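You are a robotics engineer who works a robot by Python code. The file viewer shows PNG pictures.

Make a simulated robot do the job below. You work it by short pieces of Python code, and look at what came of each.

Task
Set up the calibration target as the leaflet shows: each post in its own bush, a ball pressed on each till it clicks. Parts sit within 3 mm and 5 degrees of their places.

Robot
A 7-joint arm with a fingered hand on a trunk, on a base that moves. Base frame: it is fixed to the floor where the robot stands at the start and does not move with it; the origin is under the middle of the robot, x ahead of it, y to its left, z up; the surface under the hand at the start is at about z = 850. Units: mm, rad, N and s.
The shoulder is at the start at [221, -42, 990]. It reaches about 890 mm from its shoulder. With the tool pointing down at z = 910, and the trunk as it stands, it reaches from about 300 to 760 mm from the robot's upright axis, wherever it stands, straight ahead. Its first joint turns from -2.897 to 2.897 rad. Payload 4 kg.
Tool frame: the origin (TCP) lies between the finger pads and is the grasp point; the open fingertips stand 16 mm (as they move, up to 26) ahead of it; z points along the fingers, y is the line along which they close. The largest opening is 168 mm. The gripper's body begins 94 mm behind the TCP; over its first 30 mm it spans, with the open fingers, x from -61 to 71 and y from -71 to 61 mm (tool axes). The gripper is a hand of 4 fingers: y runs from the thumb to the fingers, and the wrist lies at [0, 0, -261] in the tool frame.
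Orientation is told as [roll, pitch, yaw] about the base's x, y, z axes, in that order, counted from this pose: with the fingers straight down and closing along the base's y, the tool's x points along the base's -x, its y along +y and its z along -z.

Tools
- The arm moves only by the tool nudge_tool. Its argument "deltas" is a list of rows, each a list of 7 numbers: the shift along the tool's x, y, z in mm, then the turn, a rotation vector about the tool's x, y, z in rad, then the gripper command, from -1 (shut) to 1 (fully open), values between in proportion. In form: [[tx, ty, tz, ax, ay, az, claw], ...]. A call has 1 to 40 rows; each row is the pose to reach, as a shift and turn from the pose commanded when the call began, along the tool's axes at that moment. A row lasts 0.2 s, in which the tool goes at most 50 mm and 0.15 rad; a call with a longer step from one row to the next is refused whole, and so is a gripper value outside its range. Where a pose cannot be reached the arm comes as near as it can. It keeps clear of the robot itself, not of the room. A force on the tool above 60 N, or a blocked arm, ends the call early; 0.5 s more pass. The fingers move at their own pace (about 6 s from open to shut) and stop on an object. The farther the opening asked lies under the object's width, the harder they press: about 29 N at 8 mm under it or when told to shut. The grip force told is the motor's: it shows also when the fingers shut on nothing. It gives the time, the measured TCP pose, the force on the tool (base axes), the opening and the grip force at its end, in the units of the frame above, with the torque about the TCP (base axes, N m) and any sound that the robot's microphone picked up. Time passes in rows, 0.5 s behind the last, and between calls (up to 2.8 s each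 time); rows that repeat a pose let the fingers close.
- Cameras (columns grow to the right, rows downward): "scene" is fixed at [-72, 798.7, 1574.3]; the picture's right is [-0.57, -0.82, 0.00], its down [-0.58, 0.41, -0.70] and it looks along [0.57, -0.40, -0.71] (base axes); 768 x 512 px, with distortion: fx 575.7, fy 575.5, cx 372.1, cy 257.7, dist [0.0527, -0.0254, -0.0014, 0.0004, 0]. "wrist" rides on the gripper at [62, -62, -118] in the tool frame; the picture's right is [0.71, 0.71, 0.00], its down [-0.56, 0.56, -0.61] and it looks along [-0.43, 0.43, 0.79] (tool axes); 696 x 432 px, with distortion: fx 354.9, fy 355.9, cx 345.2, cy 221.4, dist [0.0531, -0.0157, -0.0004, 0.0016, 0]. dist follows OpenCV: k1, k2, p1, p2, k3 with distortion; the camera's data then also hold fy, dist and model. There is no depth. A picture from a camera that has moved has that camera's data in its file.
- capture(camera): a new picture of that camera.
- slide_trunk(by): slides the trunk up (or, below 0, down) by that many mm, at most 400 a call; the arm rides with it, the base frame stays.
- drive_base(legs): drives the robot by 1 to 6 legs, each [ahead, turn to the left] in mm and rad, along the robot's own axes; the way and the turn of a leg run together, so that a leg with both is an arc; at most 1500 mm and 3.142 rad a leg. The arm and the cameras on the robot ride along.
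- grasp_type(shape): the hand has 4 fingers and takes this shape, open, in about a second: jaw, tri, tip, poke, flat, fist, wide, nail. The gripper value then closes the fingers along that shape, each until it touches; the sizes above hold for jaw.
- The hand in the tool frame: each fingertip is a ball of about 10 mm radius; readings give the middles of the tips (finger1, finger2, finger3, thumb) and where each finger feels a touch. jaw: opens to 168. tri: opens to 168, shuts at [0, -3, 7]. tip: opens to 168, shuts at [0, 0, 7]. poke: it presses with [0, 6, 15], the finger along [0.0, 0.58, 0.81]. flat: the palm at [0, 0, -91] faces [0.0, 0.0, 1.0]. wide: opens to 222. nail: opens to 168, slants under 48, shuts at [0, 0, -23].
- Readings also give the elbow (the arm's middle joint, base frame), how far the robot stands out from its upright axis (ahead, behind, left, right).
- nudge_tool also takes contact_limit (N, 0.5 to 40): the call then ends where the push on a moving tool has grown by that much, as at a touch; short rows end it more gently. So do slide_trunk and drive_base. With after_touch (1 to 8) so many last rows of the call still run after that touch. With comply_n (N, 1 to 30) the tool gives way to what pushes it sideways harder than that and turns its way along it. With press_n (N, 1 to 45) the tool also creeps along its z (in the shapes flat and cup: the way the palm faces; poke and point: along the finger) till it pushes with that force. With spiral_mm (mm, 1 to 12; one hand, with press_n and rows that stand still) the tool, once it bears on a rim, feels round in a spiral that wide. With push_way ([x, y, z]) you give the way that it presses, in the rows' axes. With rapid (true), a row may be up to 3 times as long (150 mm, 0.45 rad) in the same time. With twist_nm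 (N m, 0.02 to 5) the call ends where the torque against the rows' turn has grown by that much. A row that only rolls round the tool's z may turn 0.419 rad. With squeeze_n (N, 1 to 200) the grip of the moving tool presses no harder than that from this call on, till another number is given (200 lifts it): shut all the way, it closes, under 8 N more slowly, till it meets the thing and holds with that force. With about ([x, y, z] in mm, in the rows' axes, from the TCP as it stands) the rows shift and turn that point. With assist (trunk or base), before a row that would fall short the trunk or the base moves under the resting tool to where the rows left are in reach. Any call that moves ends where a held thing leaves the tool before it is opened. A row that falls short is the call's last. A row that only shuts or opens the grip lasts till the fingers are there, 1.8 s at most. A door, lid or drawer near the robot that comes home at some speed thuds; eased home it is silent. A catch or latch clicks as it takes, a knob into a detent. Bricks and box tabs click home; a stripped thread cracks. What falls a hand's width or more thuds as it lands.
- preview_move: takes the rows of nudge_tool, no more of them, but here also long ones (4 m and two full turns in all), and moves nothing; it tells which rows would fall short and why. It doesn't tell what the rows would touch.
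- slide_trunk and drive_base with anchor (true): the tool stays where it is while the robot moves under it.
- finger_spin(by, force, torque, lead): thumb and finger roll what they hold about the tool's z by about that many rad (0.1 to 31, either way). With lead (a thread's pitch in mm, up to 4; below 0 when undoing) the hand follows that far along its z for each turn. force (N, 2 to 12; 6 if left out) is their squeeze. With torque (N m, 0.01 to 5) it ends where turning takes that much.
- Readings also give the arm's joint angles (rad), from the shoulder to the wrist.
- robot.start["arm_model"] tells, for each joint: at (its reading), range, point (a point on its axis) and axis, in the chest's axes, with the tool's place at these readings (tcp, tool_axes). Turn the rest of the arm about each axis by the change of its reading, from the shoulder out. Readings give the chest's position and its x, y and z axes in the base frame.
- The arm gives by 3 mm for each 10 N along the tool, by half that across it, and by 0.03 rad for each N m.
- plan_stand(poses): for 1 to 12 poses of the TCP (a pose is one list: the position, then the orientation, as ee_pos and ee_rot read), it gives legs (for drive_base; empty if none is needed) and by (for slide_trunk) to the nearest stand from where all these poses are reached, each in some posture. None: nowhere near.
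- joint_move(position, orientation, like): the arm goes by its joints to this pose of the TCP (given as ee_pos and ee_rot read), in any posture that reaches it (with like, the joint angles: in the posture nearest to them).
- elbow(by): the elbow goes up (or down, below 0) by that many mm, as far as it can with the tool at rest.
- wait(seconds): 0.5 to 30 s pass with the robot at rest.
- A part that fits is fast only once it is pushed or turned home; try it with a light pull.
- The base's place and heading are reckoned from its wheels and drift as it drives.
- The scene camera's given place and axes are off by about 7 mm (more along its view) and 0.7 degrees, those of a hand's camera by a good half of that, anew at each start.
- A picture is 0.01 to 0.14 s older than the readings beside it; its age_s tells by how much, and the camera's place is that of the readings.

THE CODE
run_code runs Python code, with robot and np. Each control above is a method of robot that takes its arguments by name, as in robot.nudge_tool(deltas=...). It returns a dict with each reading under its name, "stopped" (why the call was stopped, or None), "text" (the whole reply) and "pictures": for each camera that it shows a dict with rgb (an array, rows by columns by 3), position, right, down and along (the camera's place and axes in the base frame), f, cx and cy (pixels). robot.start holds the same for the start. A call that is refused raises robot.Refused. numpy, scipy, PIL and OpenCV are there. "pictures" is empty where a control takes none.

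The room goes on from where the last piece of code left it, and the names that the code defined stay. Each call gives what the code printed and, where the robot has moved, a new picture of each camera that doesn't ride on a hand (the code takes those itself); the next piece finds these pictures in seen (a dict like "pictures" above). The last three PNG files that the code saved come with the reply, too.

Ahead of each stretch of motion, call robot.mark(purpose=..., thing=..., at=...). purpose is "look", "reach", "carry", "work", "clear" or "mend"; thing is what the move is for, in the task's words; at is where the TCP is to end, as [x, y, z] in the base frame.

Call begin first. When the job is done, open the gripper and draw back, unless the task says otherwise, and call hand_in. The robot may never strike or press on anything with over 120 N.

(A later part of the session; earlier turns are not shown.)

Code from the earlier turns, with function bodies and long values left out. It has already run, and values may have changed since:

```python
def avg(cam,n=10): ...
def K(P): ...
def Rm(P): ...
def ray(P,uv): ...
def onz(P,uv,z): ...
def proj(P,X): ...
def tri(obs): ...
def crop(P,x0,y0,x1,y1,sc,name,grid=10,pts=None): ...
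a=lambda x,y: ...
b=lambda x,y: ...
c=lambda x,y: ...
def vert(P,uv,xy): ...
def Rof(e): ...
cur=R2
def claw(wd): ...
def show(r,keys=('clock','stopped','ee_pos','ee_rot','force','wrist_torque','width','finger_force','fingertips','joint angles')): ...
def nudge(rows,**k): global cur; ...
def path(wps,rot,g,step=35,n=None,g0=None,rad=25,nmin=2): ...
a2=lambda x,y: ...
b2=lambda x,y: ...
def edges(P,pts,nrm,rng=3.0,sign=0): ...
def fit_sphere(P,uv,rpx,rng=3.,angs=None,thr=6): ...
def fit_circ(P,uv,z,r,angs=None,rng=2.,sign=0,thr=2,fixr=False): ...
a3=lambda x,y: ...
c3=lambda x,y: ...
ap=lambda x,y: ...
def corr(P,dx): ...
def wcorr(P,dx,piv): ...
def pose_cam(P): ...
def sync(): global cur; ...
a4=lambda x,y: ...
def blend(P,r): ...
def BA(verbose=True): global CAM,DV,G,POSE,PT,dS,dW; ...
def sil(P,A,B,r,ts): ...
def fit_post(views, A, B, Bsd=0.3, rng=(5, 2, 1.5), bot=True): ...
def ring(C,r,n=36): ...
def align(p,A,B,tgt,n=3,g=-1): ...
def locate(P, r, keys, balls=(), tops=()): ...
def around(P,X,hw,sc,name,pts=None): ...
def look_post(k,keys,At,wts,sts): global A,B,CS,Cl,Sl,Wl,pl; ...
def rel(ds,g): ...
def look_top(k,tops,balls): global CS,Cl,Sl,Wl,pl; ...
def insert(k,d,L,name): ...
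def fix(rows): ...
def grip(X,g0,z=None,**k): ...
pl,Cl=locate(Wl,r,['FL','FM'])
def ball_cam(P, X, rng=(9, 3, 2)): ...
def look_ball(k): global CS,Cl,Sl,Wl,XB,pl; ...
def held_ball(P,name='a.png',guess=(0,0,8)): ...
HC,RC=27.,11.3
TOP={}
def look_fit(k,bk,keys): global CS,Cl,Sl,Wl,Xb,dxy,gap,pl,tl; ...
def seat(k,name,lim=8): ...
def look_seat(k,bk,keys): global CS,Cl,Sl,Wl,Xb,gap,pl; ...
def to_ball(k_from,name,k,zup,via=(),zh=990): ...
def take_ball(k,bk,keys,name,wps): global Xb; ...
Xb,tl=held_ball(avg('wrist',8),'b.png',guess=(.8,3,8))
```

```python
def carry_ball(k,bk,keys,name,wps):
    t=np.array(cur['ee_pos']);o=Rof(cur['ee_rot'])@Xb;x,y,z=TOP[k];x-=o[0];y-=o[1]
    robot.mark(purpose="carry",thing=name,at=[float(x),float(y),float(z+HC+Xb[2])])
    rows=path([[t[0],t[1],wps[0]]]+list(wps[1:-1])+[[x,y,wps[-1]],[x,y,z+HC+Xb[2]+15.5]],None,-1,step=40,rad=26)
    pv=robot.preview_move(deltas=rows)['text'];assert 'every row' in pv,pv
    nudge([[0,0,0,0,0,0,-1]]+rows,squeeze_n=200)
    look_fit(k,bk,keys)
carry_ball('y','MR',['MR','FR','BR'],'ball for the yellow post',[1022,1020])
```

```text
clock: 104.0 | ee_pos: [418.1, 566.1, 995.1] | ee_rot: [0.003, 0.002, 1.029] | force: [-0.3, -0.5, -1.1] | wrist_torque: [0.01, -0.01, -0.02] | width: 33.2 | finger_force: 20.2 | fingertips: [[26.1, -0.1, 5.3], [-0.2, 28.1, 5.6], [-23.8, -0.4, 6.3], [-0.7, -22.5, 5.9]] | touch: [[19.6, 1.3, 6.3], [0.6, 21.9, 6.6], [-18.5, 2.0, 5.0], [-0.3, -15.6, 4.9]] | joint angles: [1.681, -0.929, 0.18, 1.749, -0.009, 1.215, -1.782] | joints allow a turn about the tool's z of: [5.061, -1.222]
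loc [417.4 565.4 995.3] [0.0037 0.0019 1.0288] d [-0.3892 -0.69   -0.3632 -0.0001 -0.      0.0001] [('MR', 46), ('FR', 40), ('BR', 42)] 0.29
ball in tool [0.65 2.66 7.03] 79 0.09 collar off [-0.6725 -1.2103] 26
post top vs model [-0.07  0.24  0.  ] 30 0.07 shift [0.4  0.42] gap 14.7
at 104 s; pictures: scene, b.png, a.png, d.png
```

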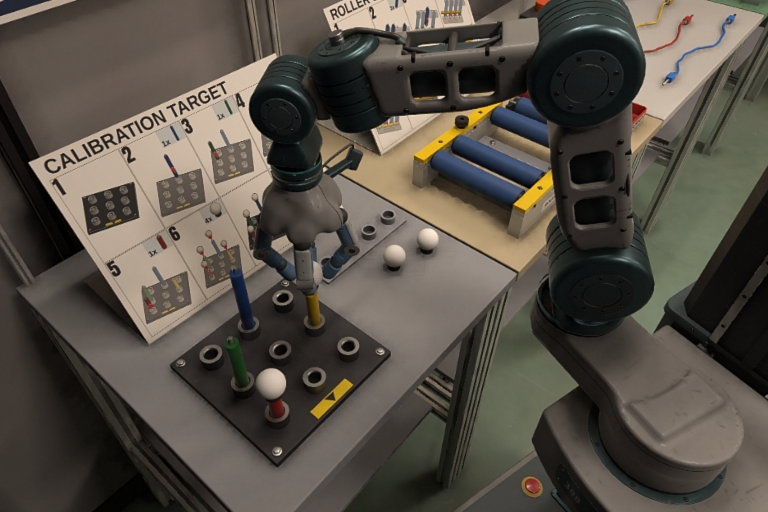

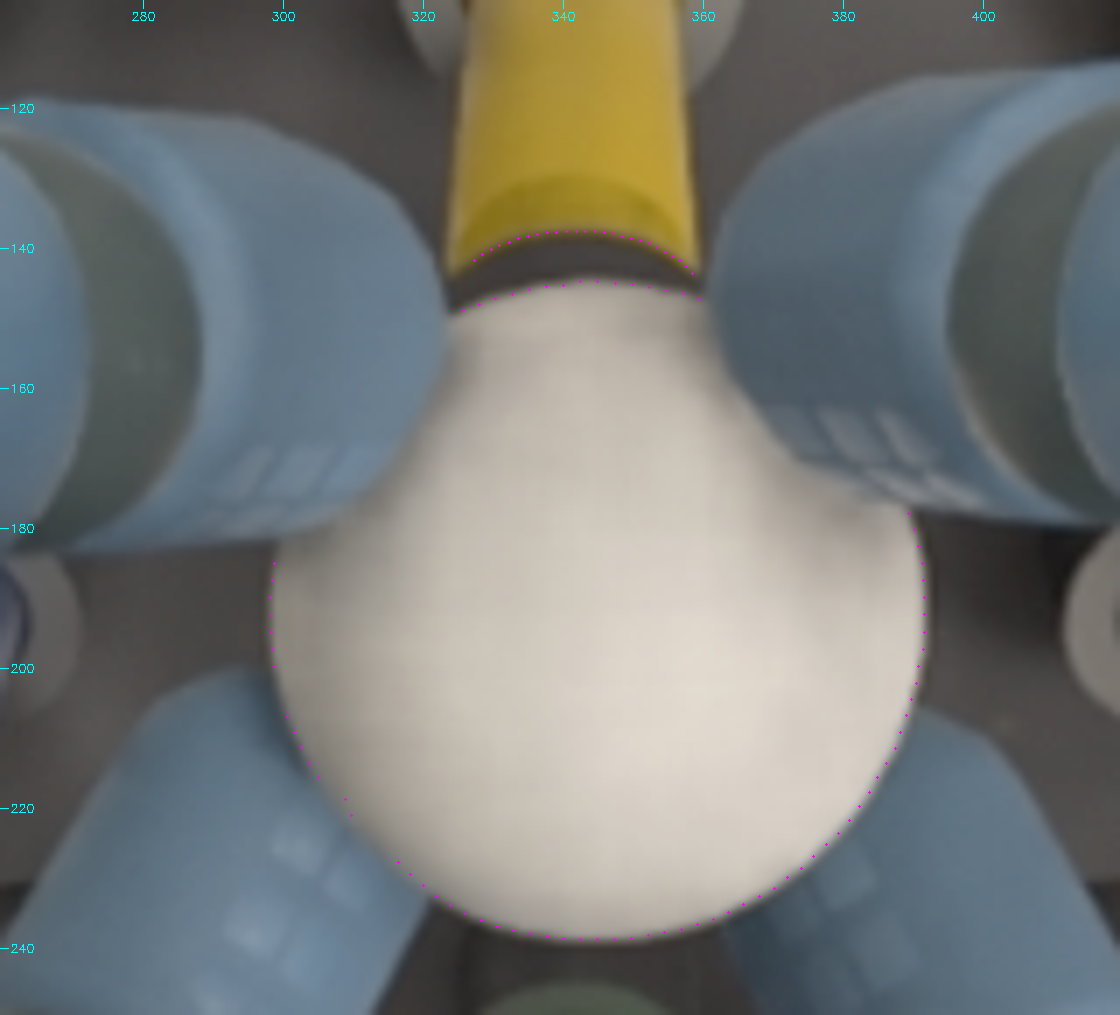

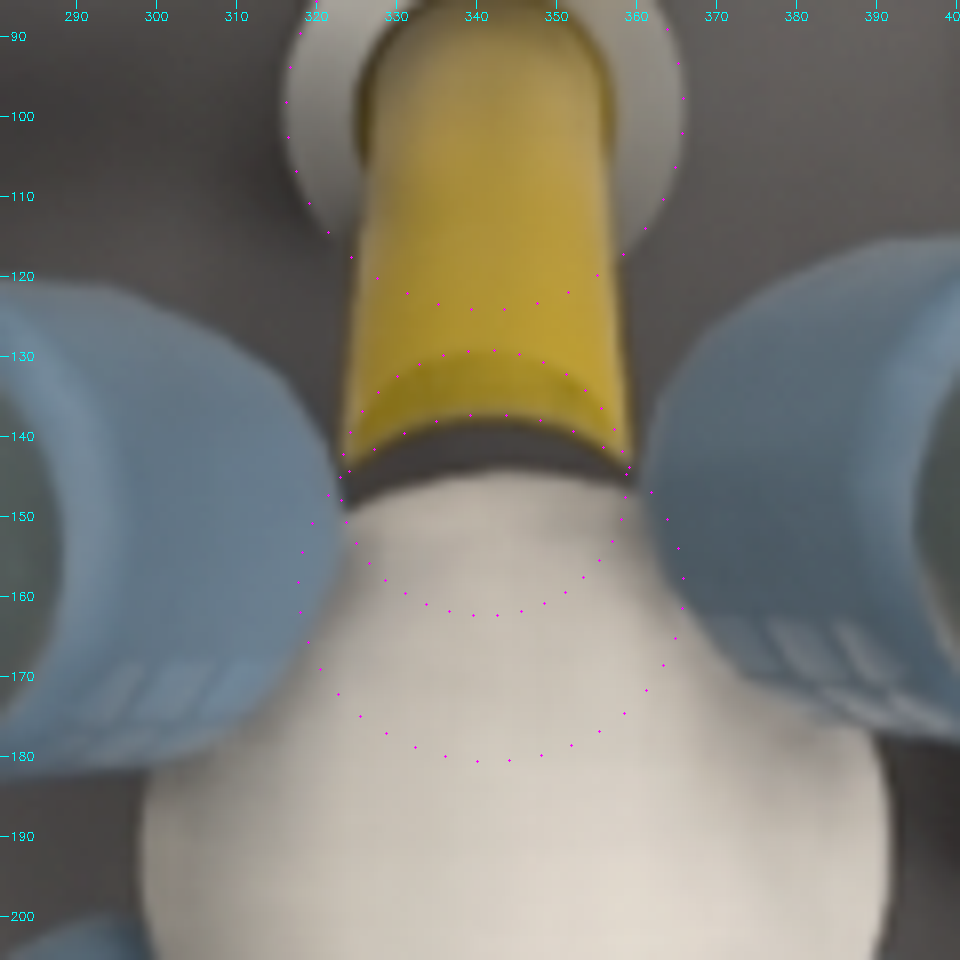

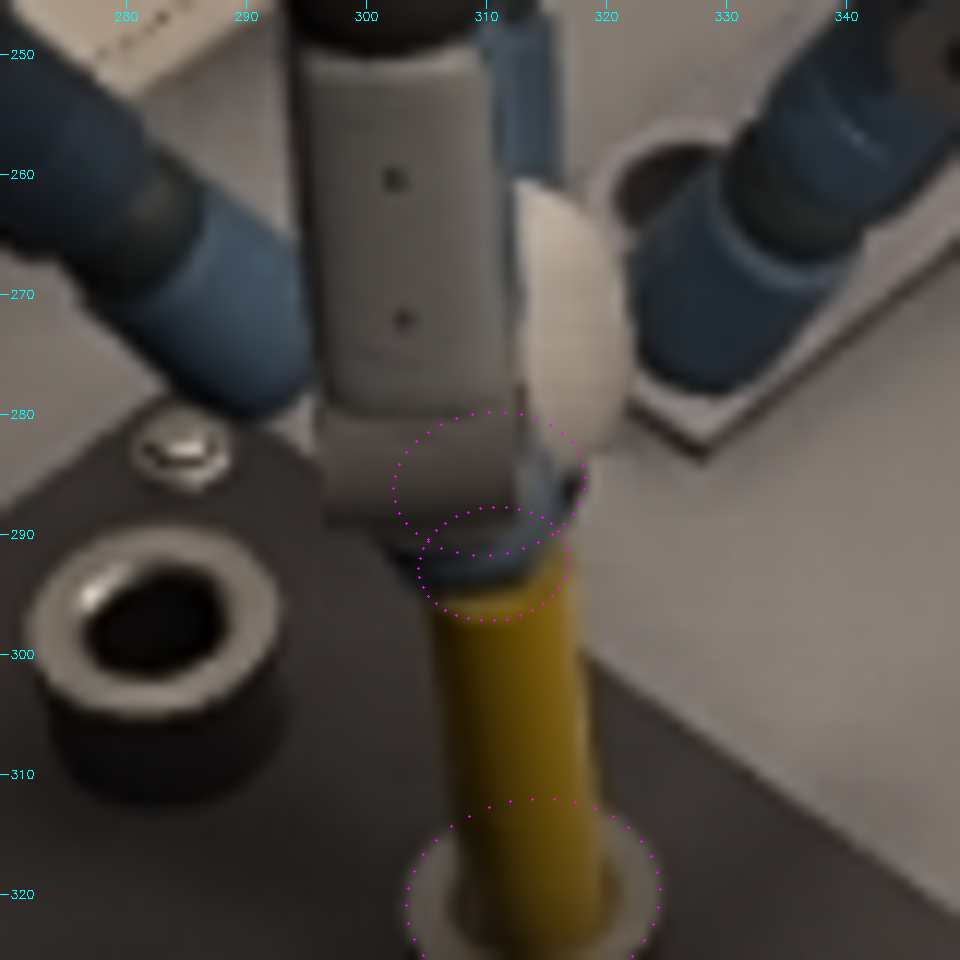

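```python
dxy=np.array([.75,.4])
seat('y','ball on the yellow post',lim=14);look_seat('y','MR',['MR','FR','BR'])
```

```text
clock: 107.4 | ee_pos: [417.7, 566.4, 980.3] | ee_rot: [0.005, 0.001, 1.031] | force: [-0.6, 0.0, 6.9] | wrist_torque: [0.0, 0.17, -0.01] | width: 33.0 | finger_force: 29.1 | fingertips: [[25.2, 0.4, 5.0], [-0.2, 28.1, 5.6], [-23.8, -0.4, 6.3], [-0.2, -21.9, 5.7]] | touch: [[18.4, 1.0, 4.9], [1.2, 21.3, 6.2], [-17.6, 0.8, 5.6], [0.6, -16.1, 5.0]] | joint angles: [1.681, -0.929, 0.202, 1.775, -0.014, 1.168, -1.778] | joints allow a turn about the tool's z of: [5.061, -1.222] | heard: snap
gap now -0.30234228026574783
loc [417.7 567.2 980.2] [0.0054 0.001  1.0299] d [-0.6738 -0.2072 -0.0267 -0.0001  0.0002 -0.0003] [('MR', 45), ('FR', 33), ('BR', 37)] 0.23
ball in tool [0.64 2.7  6.44] 79 0.1 collar off [-0.2656 -0.8876] 27
ball vs place [-1.47  1.64  0.22]
at 107 s; pictures: scene, b.png
```

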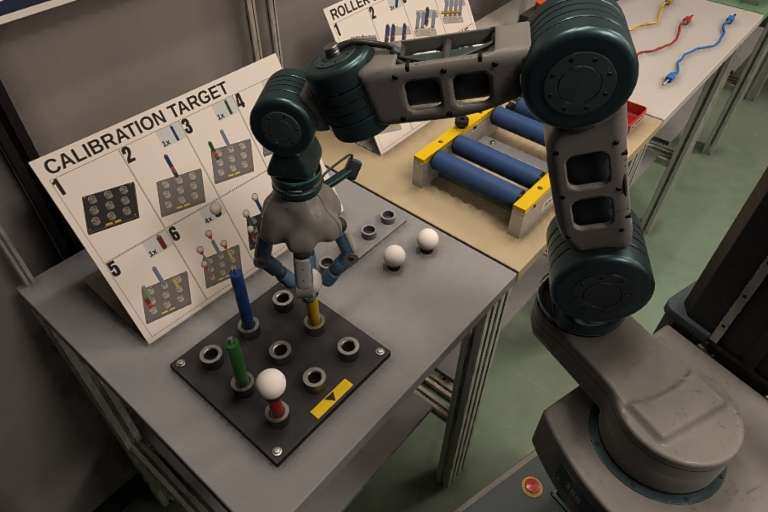

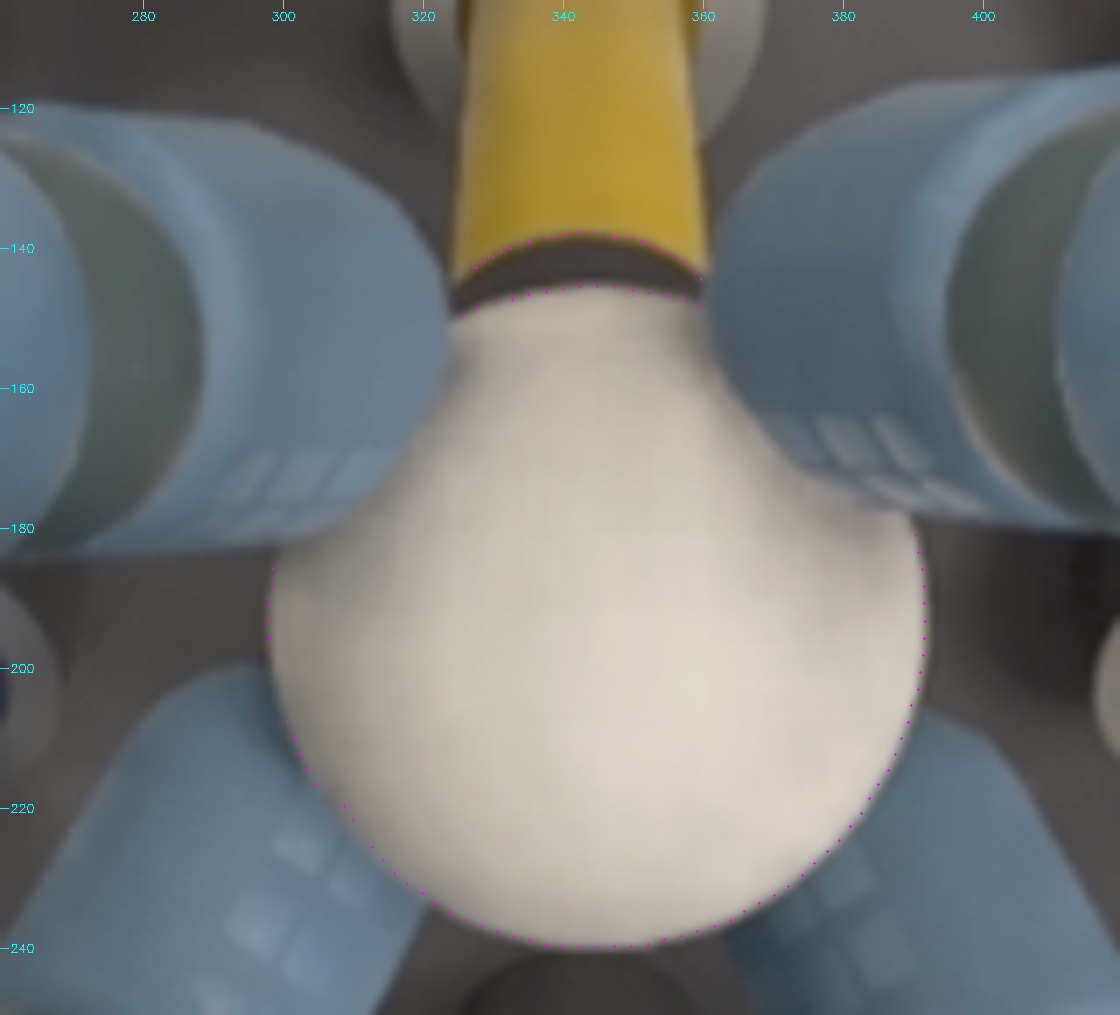

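```python
cur.update(pl)
nudge(rel([[.4,-.4,3],[.8,-.8,6],[1,-1,9],[1,-1,12]],-1),contact_limit=14)
look_seat('y','MR',['MR','FR','BR'])
Q=dict(Cl);Q['rgb']=np.clip((Cl['rgb']/255.)**.7*300,0,255).astype(np.uint8);around(Q,TOP['y'],40,10,'a.png',ring(TOP['y'],9))
```

```text
clock: 108.7 | ee_pos: [419.1, 566.2, 988.4] | ee_rot: [0.008, 0.004, 1.028] | force: [-1.1, 0.1, -2.4] | wrist_torque: [0.05, 0.22, 0.02] | width: 33.1 | finger_force: 28.8 | fingertips: [[25.2, 0.4, 5.0], [-0.2, 28.1, 5.6], [-23.8, -0.4, 6.3], [-0.4, -21.7, 6.1]] | touch: [[18.4, 0.8, 4.8], [1.6, 22.0, 5.9], [-18.6, 1.3, 5.0], [-0.1, -16.0, 5.0]] | joint angles: [1.677, -0.915, 0.194, 1.754, -0.021, 1.199, -1.78] | joints allow a turn about the tool's z of: [5.061, -1.222]
loc [419.2 566.3 988.9] [0.008  0.0038 1.0288] d [-0.0123 -0.4488  0.876  -0.0001 -0.      0.0003] [('MR', 46), ('FR', 36), ('BR', 40)] 0.28
ball in tool [0.63 2.62 6.61] 77 0.1 collar off [-0.2982 -0.5858] 27
ball vs place [0.02 0.71 8.71]
at 109 s; pictures: scene, b.png, a.png
```

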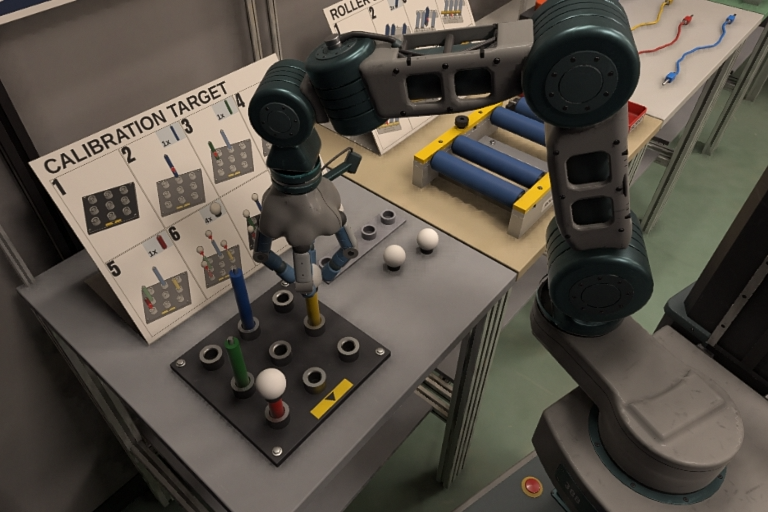

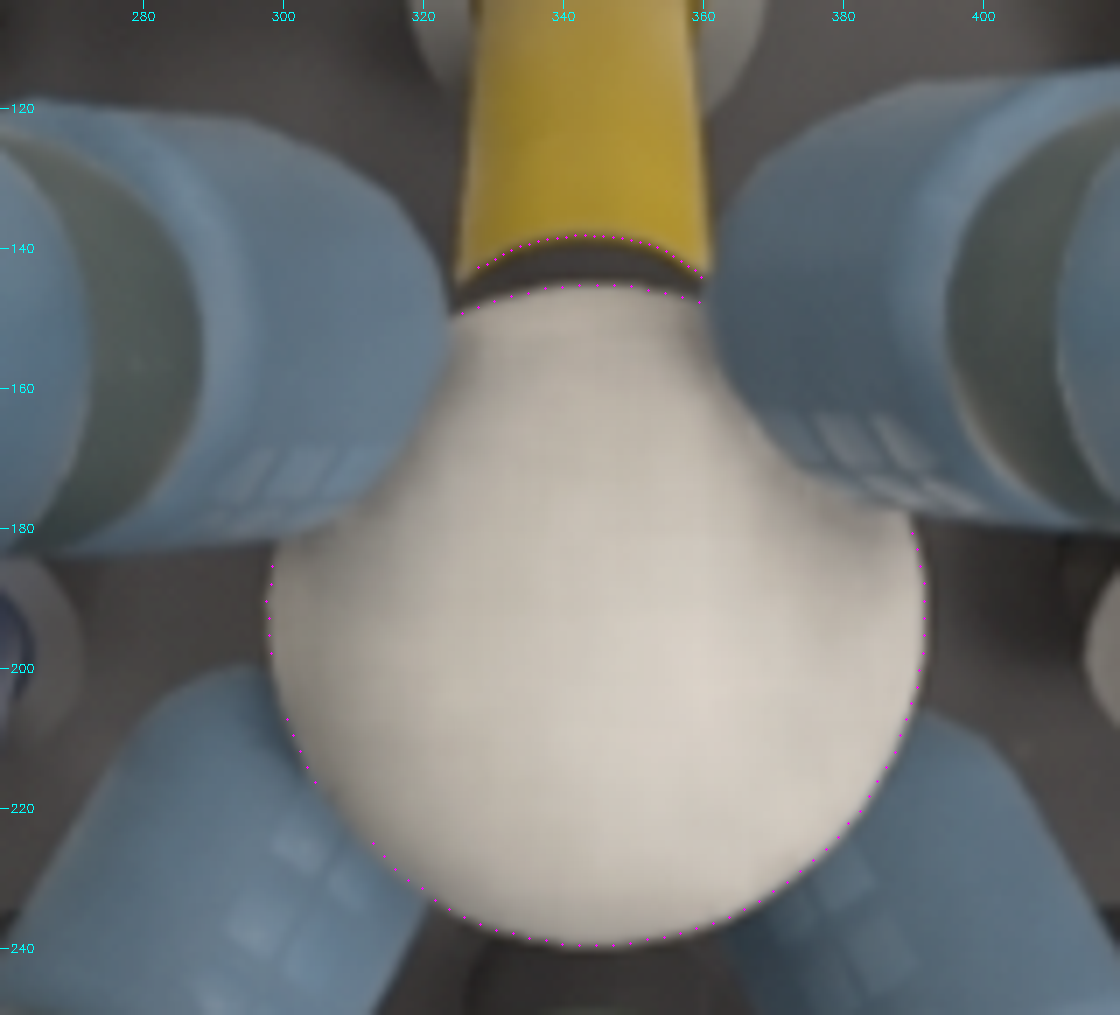

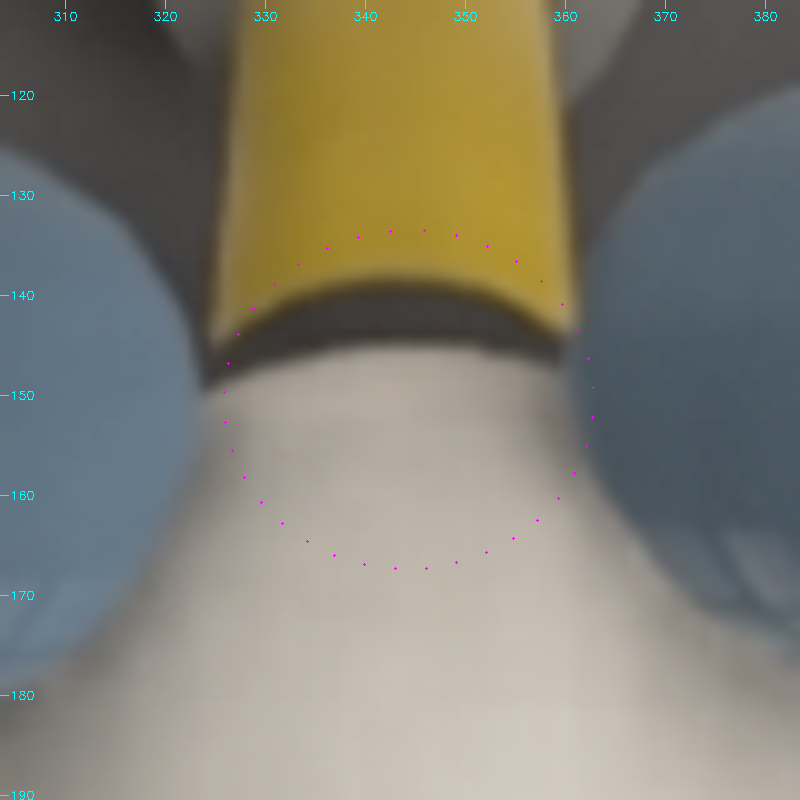

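```python
nudge([[0,0,z,0,0,0,-1] for z in (3,6,8.5,10.5,12,13.5,15,16.5,18)],contact_limit=15)
look_seat('y','MR',['MR','FR','BR'])
assert abs(gap)<1.2 and cur['stopped']
to_ball('y','ball on the yellow post','b2',1030,via=[[440,480,1015]],zh=945)
```

```text
clock: 111.0 | ee_pos: [418.9, 566.9, 980.5] | ee_rot: [0.006, 0.004, 1.028] | force: [-1.4, -0.1, 3.0] | wrist_torque: [0.0, 0.15, -0.01] | width: 32.9 | finger_force: 29.4 | fingertips: [[25.2, 0.4, 5.0], [-0.2, 28.1, 5.6], [-23.8, -0.4, 6.3], [-0.4, -21.7, 6.1]] | touch: [[19.4, 0.5, 5.1], [0.4, 22.4, 4.9], [-17.9, 0.8, 5.1], [0.2, -17.1, 4.8]] | joint angles: [1.674, -0.913, 0.206, 1.77, -0.016, 1.173, -1.784] | joints allow a turn about the tool's z of: [5.061, -1.222] | stopped in row 9: the force on the tool changed by as much as was asked; the commanded pose now lies on the row's line, as far along as the tool got
loc [419.8 566.9 980.1] [0.0065 0.0035 1.0282] d [-0.2404 -0.289  -0.3394 -0.      0.0001  0.0003] [('MR', 45), ('FR', 31), ('BR', 36)] 0.28
ball in tool [0.68 2.58 6.28] 78 0.09 collar off [-0.0266 -0.3565] 27
ball vs place [0.65 1.31 0.3 ]
clock: 112.0 | ee_pos: [420.3, 566.8, 978.3] | ee_rot: [0.002, 0.002, 1.027] | force: [0.4, 0.1, 0.3] | mean force: [-0.41, -0.22, 1.35] | wrist_torque: [0.01, 0.01, 0.01] | width: 60.4 | finger_force: 0.1 | fingertips: [[39.6, -0.3, 5.7], [0.4, 38.4, 5.7], [-37.7, -0.5, 6.7], [-0.5, -38.5, 6.2]] | joint angles: [1.676, -0.918, 0.202, 1.775, -0.009, 1.164, -1.787] | joints allow a turn about the tool's z of: [5.061, -1.222]
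clock: 114.6 | ee_pos: [463.1, 380.2, 883.5] | ee_rot: [0.006, 0.003, 1.03] | force: [-0.2, -0.1, -0.2] | wrist_torque: [0.04, 0.02, -0.04] | width: 58.7 | finger_force: 0.1 | fingertips: [[38.5, 0.8, 6.8], [-0.1, 37.8, 6.4], [-37.7, -0.5, 6.7], [-0.5, -38.5, 6.2]] | joint angles: [2.028, -0.869, 0.276, 2.047, -0.003, 0.824, -2.194] | joints allow a turn about the tool's z of: [5.585, -0.698]
pose [462.9 380.6 884.2] [0.005  0.0028 1.0297] ball by size [ 0.4  1.3 -8. ] by height [ 0.5  1.2 -7.7] model [ 0.3  1.1 -7.7] 117 0.12
at 115 s; pictures: scene, a.png, b.png
```

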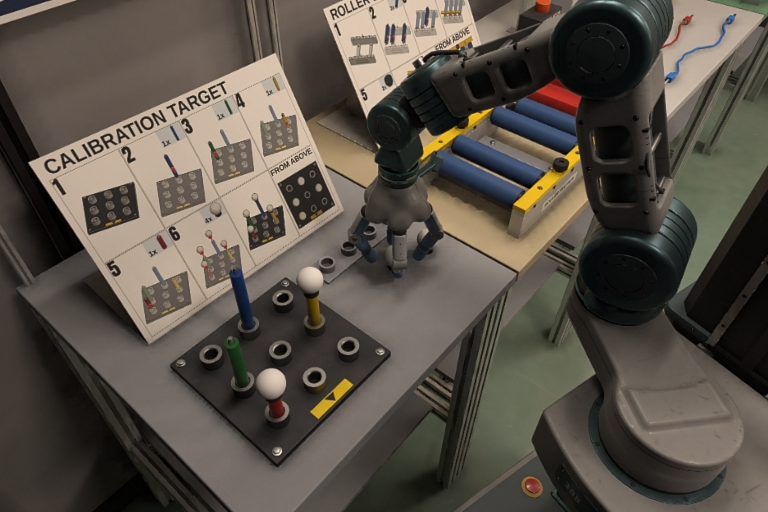

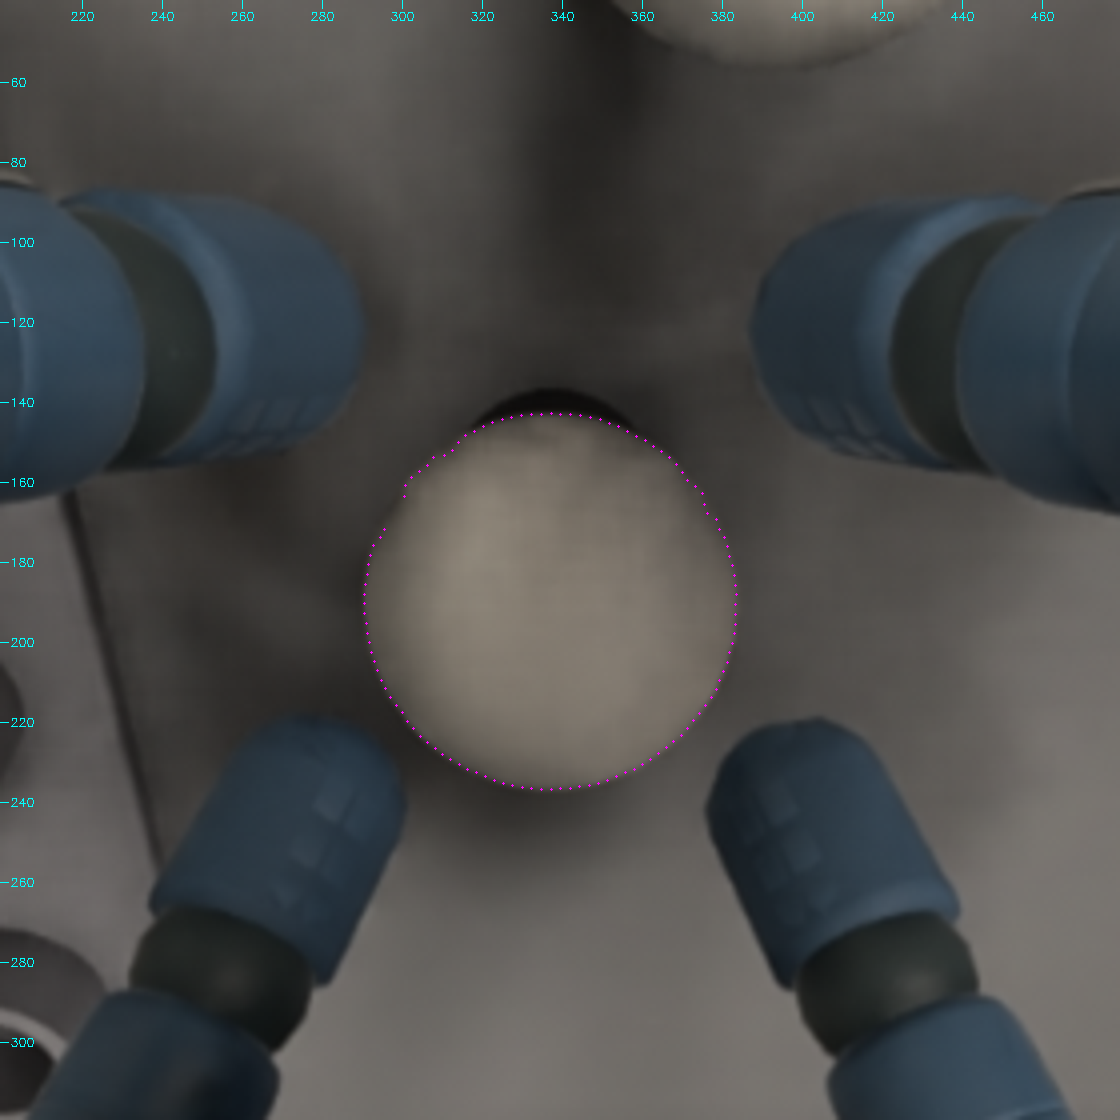

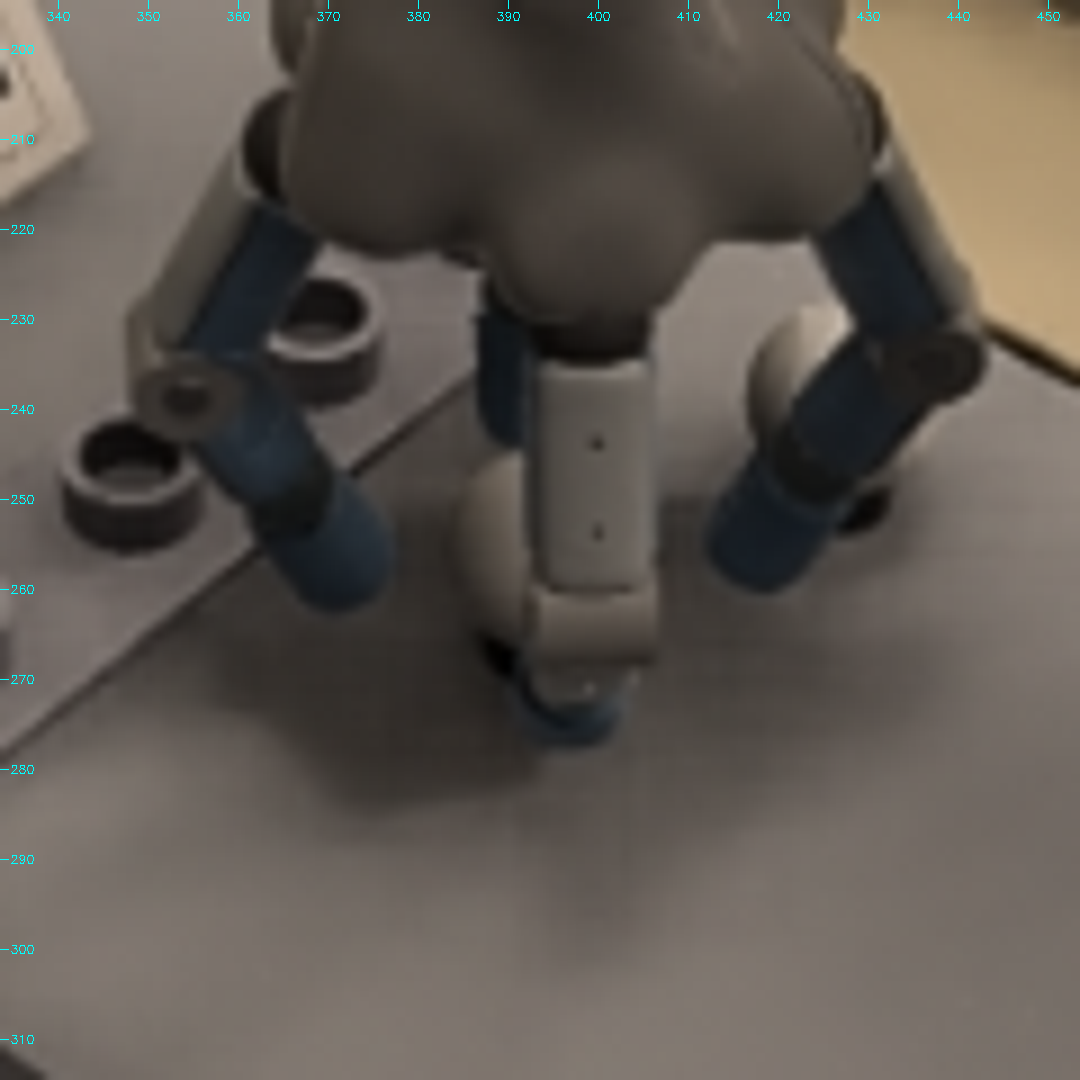

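```python
def take_ball(k,bk,keys,name,wps):
    global Xb
    dz=pl['ee_pos'][2]-XB[2]
    t=grip(XB,58,z=(None if 5.5<dz<8.6 else XB[2]+7.5),squeeze_n=7)
    assert 30<cur['width']<42
    c0=np.mean(cur['fingertips'],0)*[2,2,0]+[0,0,7.5]
    Xb,tl=held_ball(avg('wrist',6),'b.png',guess=c0);assert tl is not None and np.linalg.norm(tl)<1.5
    cur.update(ee_rot=np.array([.003,.002,1.031]))
    carry_ball(k,bk,keys,name,wps)
take_ball('g','ML',['ML','FL','BL'],'ball for the green post',[950,[436,490,1050],1048])
```

```text
clock: 116.6 | ee_pos: [463.0, 383.1, 883.6] | ee_rot: [0.003, 0.002, 1.028] | force: [-0.1, -0.2, 0.5] | mean force: [0.13, 0.21, -0.08] | wrist_torque: [0.01, 0.01, 0.0] | width: 33.0 | finger_force: 7.0 | fingertips: [[25.7, -0.1, 5.5], [0.5, 27.4, 7.0], [-25.7, 0.5, 6.8], [-0.7, -24.5, 5.8]] | touch: [[19.0, -0.2, 5.9], [-0.1, 19.8, 4.6], [-18.8, -0.4, 6.0], [-0.3, -18.6, 4.3]] | joint angles: [2.025, -0.869, 0.276, 2.049, -0.003, 0.82, -2.19] | joints allow a turn about the tool's z of: [5.585, -0.698]
ball in tool [-0.04  0.73  6.62] 82 0.1 collar off [-0.1125 -0.1441] 27
clock: 120.7 | ee_pos: [382.0, 701.5, 1021.3] | ee_rot: [0.003, 0.002, 1.028] | force: [0.0, 0.1, -0.1] | wrist_torque: [0.0, 0.02, -0.01] | width: 32.8 | finger_force: 29.2 | fingertips: [[25.1, -0.1, 6.5], [-0.1, 25.6, 5.6], [-24.0, -0.3, 6.3], [0.2, -22.4, 6.8]] | touch: [[18.7, -0.2, 4.5], [-0.8, 20.2, 4.6], [-18.4, 0.2, 4.8], [0.5, -18.2, 4.5]] | joint angles: [1.36, -0.806, 0.339, 1.443, -0.016, 1.361, -1.574] | joints allow a turn about the tool's z of: [4.887, -1.396]
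loc [ 381.6  702.  1021.2] [0.0034 0.0013 1.0284] d [-0.1094 -0.6479  0.0641 -0.0002  0.0001  0.0001] [('ML', 47), ('FL', 45), ('BL', 60)] 0.31
ball in tool [-0.01  0.67  5.4 ] 72 0.09 collar off [-0.3849 -0.5305] 18
post top vs model [-0.04 -0.08  0.  ] 31 0.1 shift [ 0.09 -0.33] gap 17.2
at 121 s; pictures: scene, b.png, a.png, d.png
```

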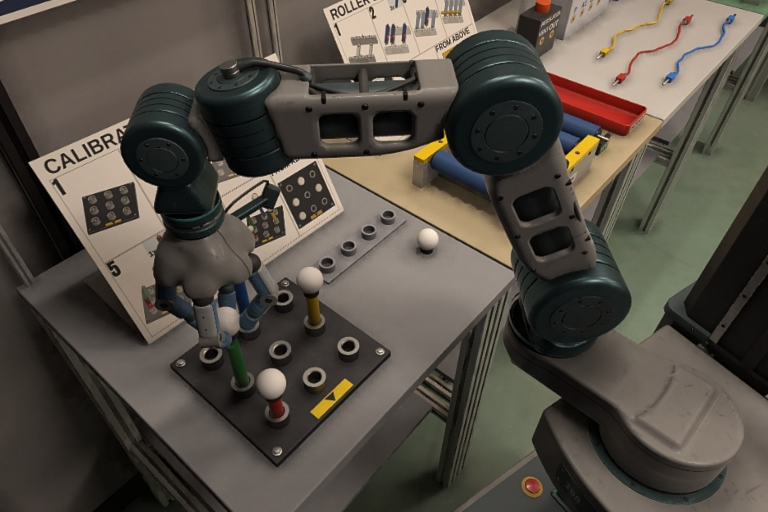

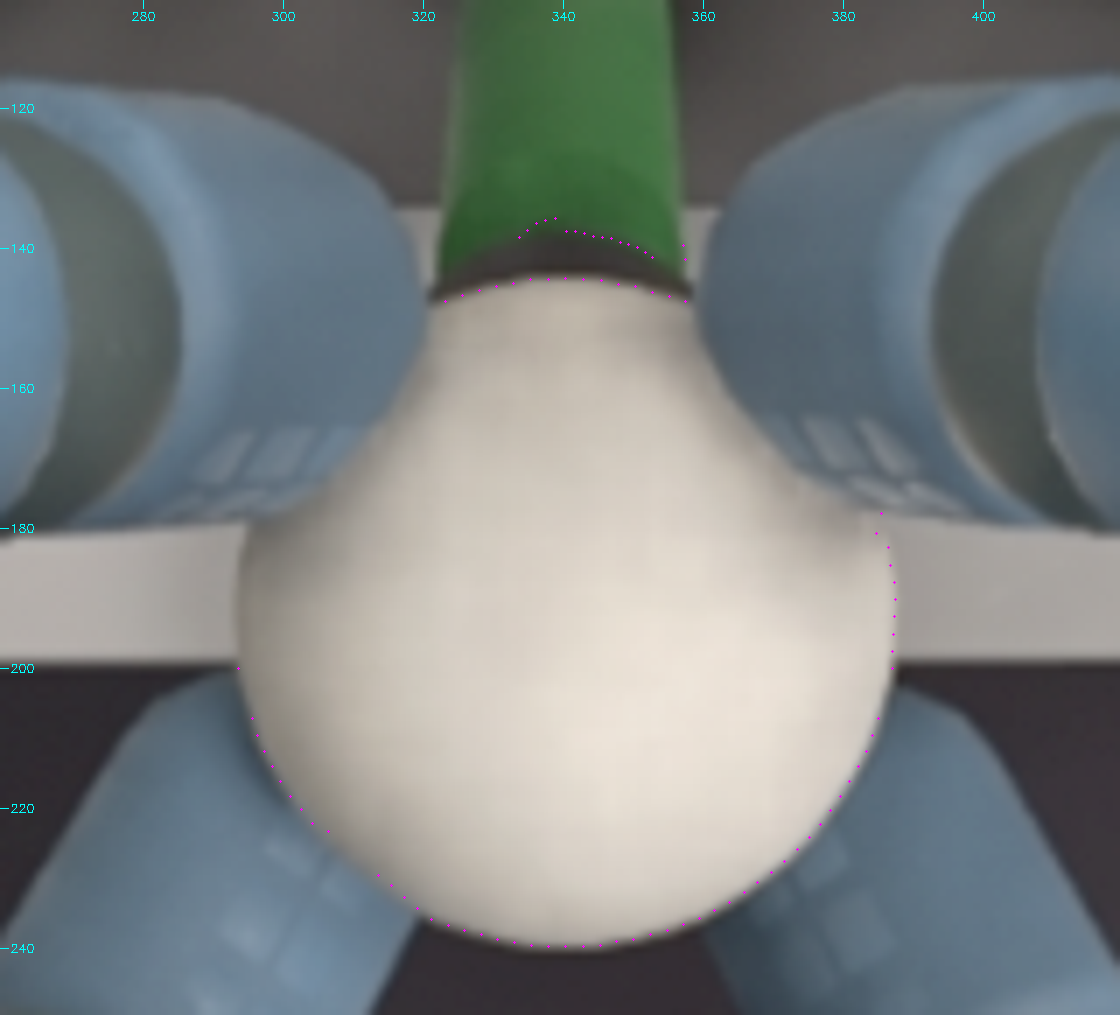

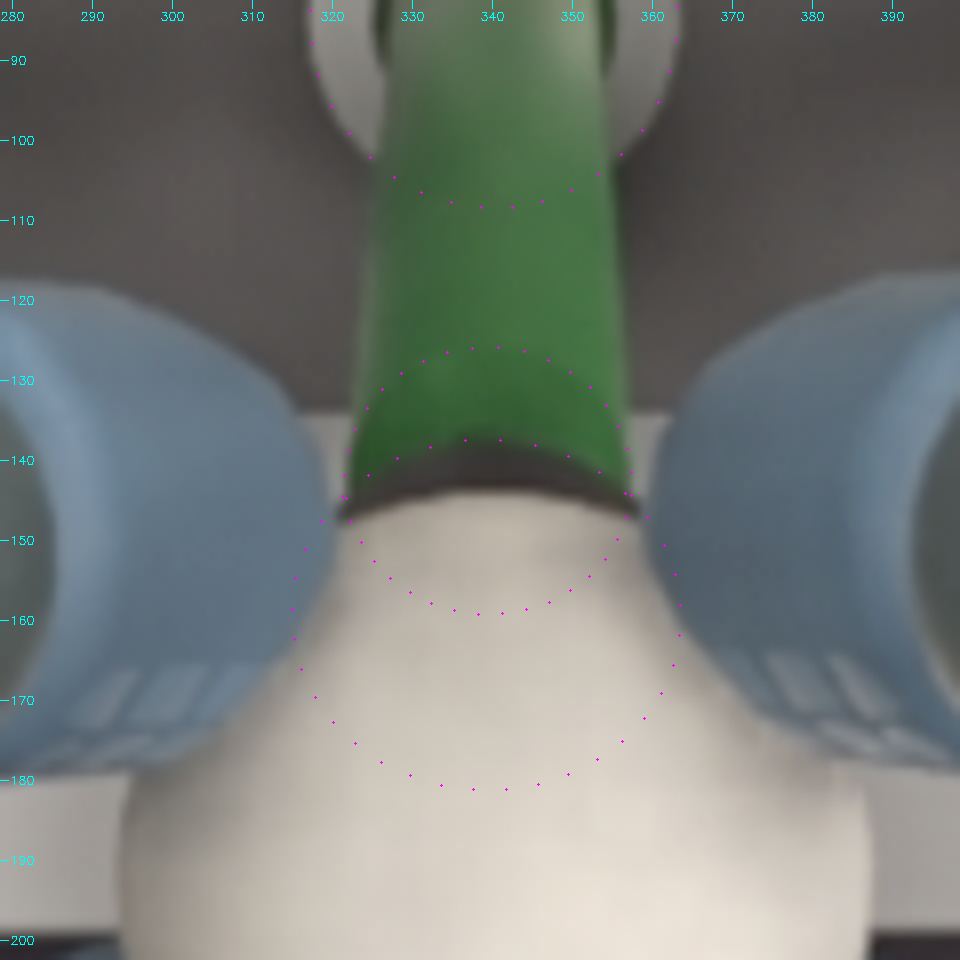

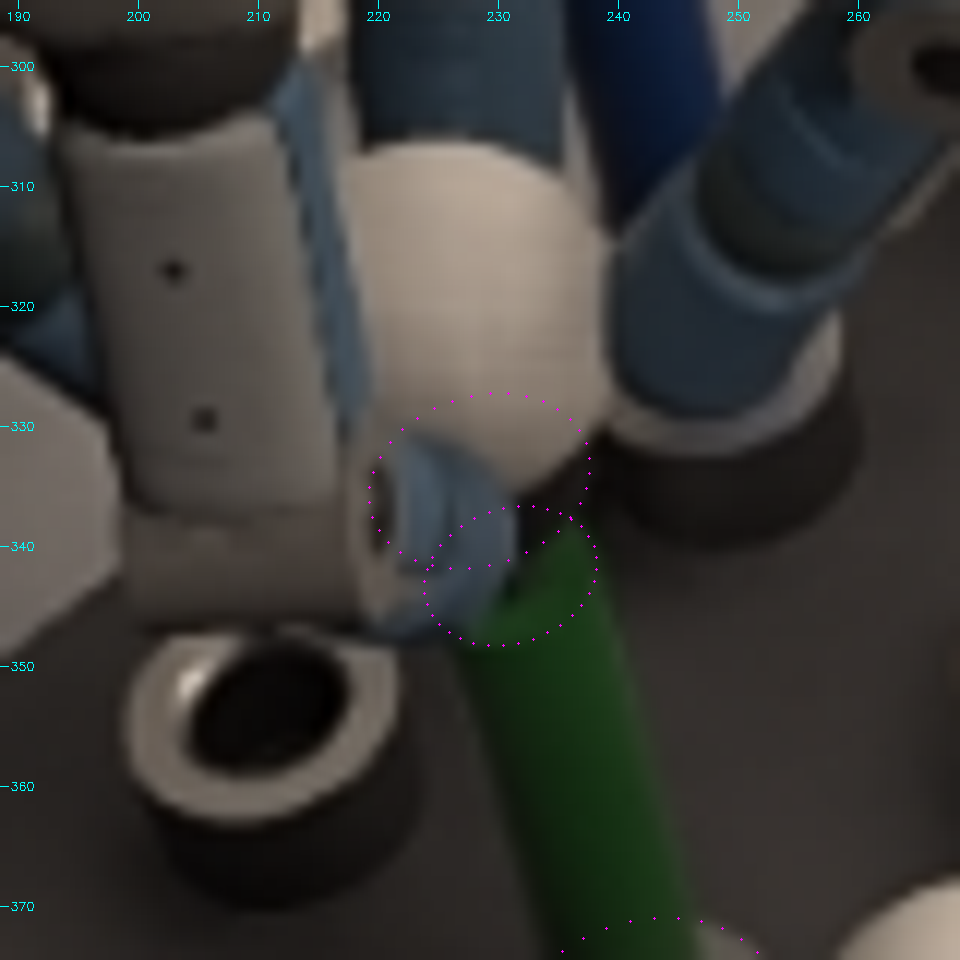

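```python
def seat(k,name,lim=12):
    robot.mark(purpose="work",thing=name,at=[float(TOP[k][0]),float(TOP[k][1]),float(TOP[k][2]+HC+Xb[2])])
    cur.update(pl);h0=gap-10;d=dxy
    ds=[[d[0]*.7,d[1]*.7,-h0*.15],[d[0],d[1],-h0*.4],[d[0],d[1],-h0*.7]]+[[d[0],d[1],-h0-z] for z in (0,2,4,6,8,10,11.5,13,14.5,16,17.5,19)]
    nudge(rel(ds,-1),contact_limit=lim);print('gap now',cur['ee_pos'][2]-Xb[2]-HC-TOP[k][2])
def pull(k,bk,keys):
    nudge([[0,0,-z,0,0,0,-1] for z in (2,4.5,7,9)],contact_limit=8)
    look_seat(k,bk,keys)
    Q=dict(Cl);Q['rgb']=np.clip((Cl['rgb']/255.)**.7*300,0,255).astype(np.uint8);around(Q,TOP[k],40,10,'a.png',ring(TOP[k],9))
dxy=np.array([.4,-.4]);keys=['ML','FL','BL']
seat('g','ball on the green post');snap='snap' in cur['text'];look_seat('g','ML',keys)
assert snap and abs(gap)<1.5
pull('g','ML',keys)
```

```text
clock: 124.1 | ee_pos: [382.0, 702.1, 1003.7] | ee_rot: [0.003, 0.002, 1.028] | force: [-0.1, -1.0, 2.1] | wrist_torque: [-0.02, 0.03, -0.01] | width: 33.1 | finger_force: 29.1 | fingertips: [[24.3, 0.2, 6.5], [0.7, 25.4, 6.4], [-24.0, -0.3, 6.3], [0.3, -24.1, 6.2]] | touch: [[19.8, 0.4, 5.2], [-1.3, 20.0, 5.1], [-18.1, -0.1, 5.6], [-1.0, -18.5, 5.3]] | joint angles: [1.363, -0.812, 0.353, 1.482, -0.016, 1.309, -1.574] | joints allow a turn about the tool's z of: [4.887, -1.396] | heard: snap | stopped in row 15: the force on the tool changed by as much as was asked; the commanded pose now lies on the row's line, as far along as the tool got
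gap now -0.27926540359862884
loc [ 382.1  702.4 1004. ] [0.0044 0.0017 1.0287] d [ 0.0006 -0.2139  0.1649 -0.     -0.      0.0002] [('ML', 47), ('FL', 45), ('BL', 48)] 0.3
ball in tool [-0.06  0.63  5.27] 73 0.11 collar off [-0.0892 -0.2087] 27
ball vs place [-0.13  0.64  0.16]
clock: 125.2 | ee_pos: [382.3, 701.5, 1010.5] | ee_rot: [0.003, 0.002, 1.028] | force: [-0.8, -0.1, -0.9] | wrist_torque: [0.01, 0.05, 0.01] | width: 33.1 | finger_force: 28.8 | fingertips: [[24.3, 0.2, 6.5], [0.7, 25.4, 6.4], [-24.0, -0.3, 6.3], [0.3, -24.1, 6.2]] | touch: [[18.3, -0.4, 4.9], [0.2, 20.7, 4.5], [-19.2, 0.0, 4.8], [-0.4, -17.9, 5.4]] | joint angles: [1.358, -0.805, 0.344, 1.468, -0.017, 1.332, -1.576] | joints allow a turn about the tool's z of: [4.887, -1.396]
loc [ 381.9  702.1 1011.9] [0.003  0.0017 1.0285] d [ 0.355   0.2993  0.1345  0.     -0.      0.    ] [('ML', 47), ('FL', 52), ('BL', 59)] 0.3
ball in tool [-0.04  0.62  5.32] 74 0.1 collar off [-0.1459 -0.1689] 27
ball vs place [-0.33  0.33  7.99]
at 125 s; pictures: scene, b.png, a.png
```

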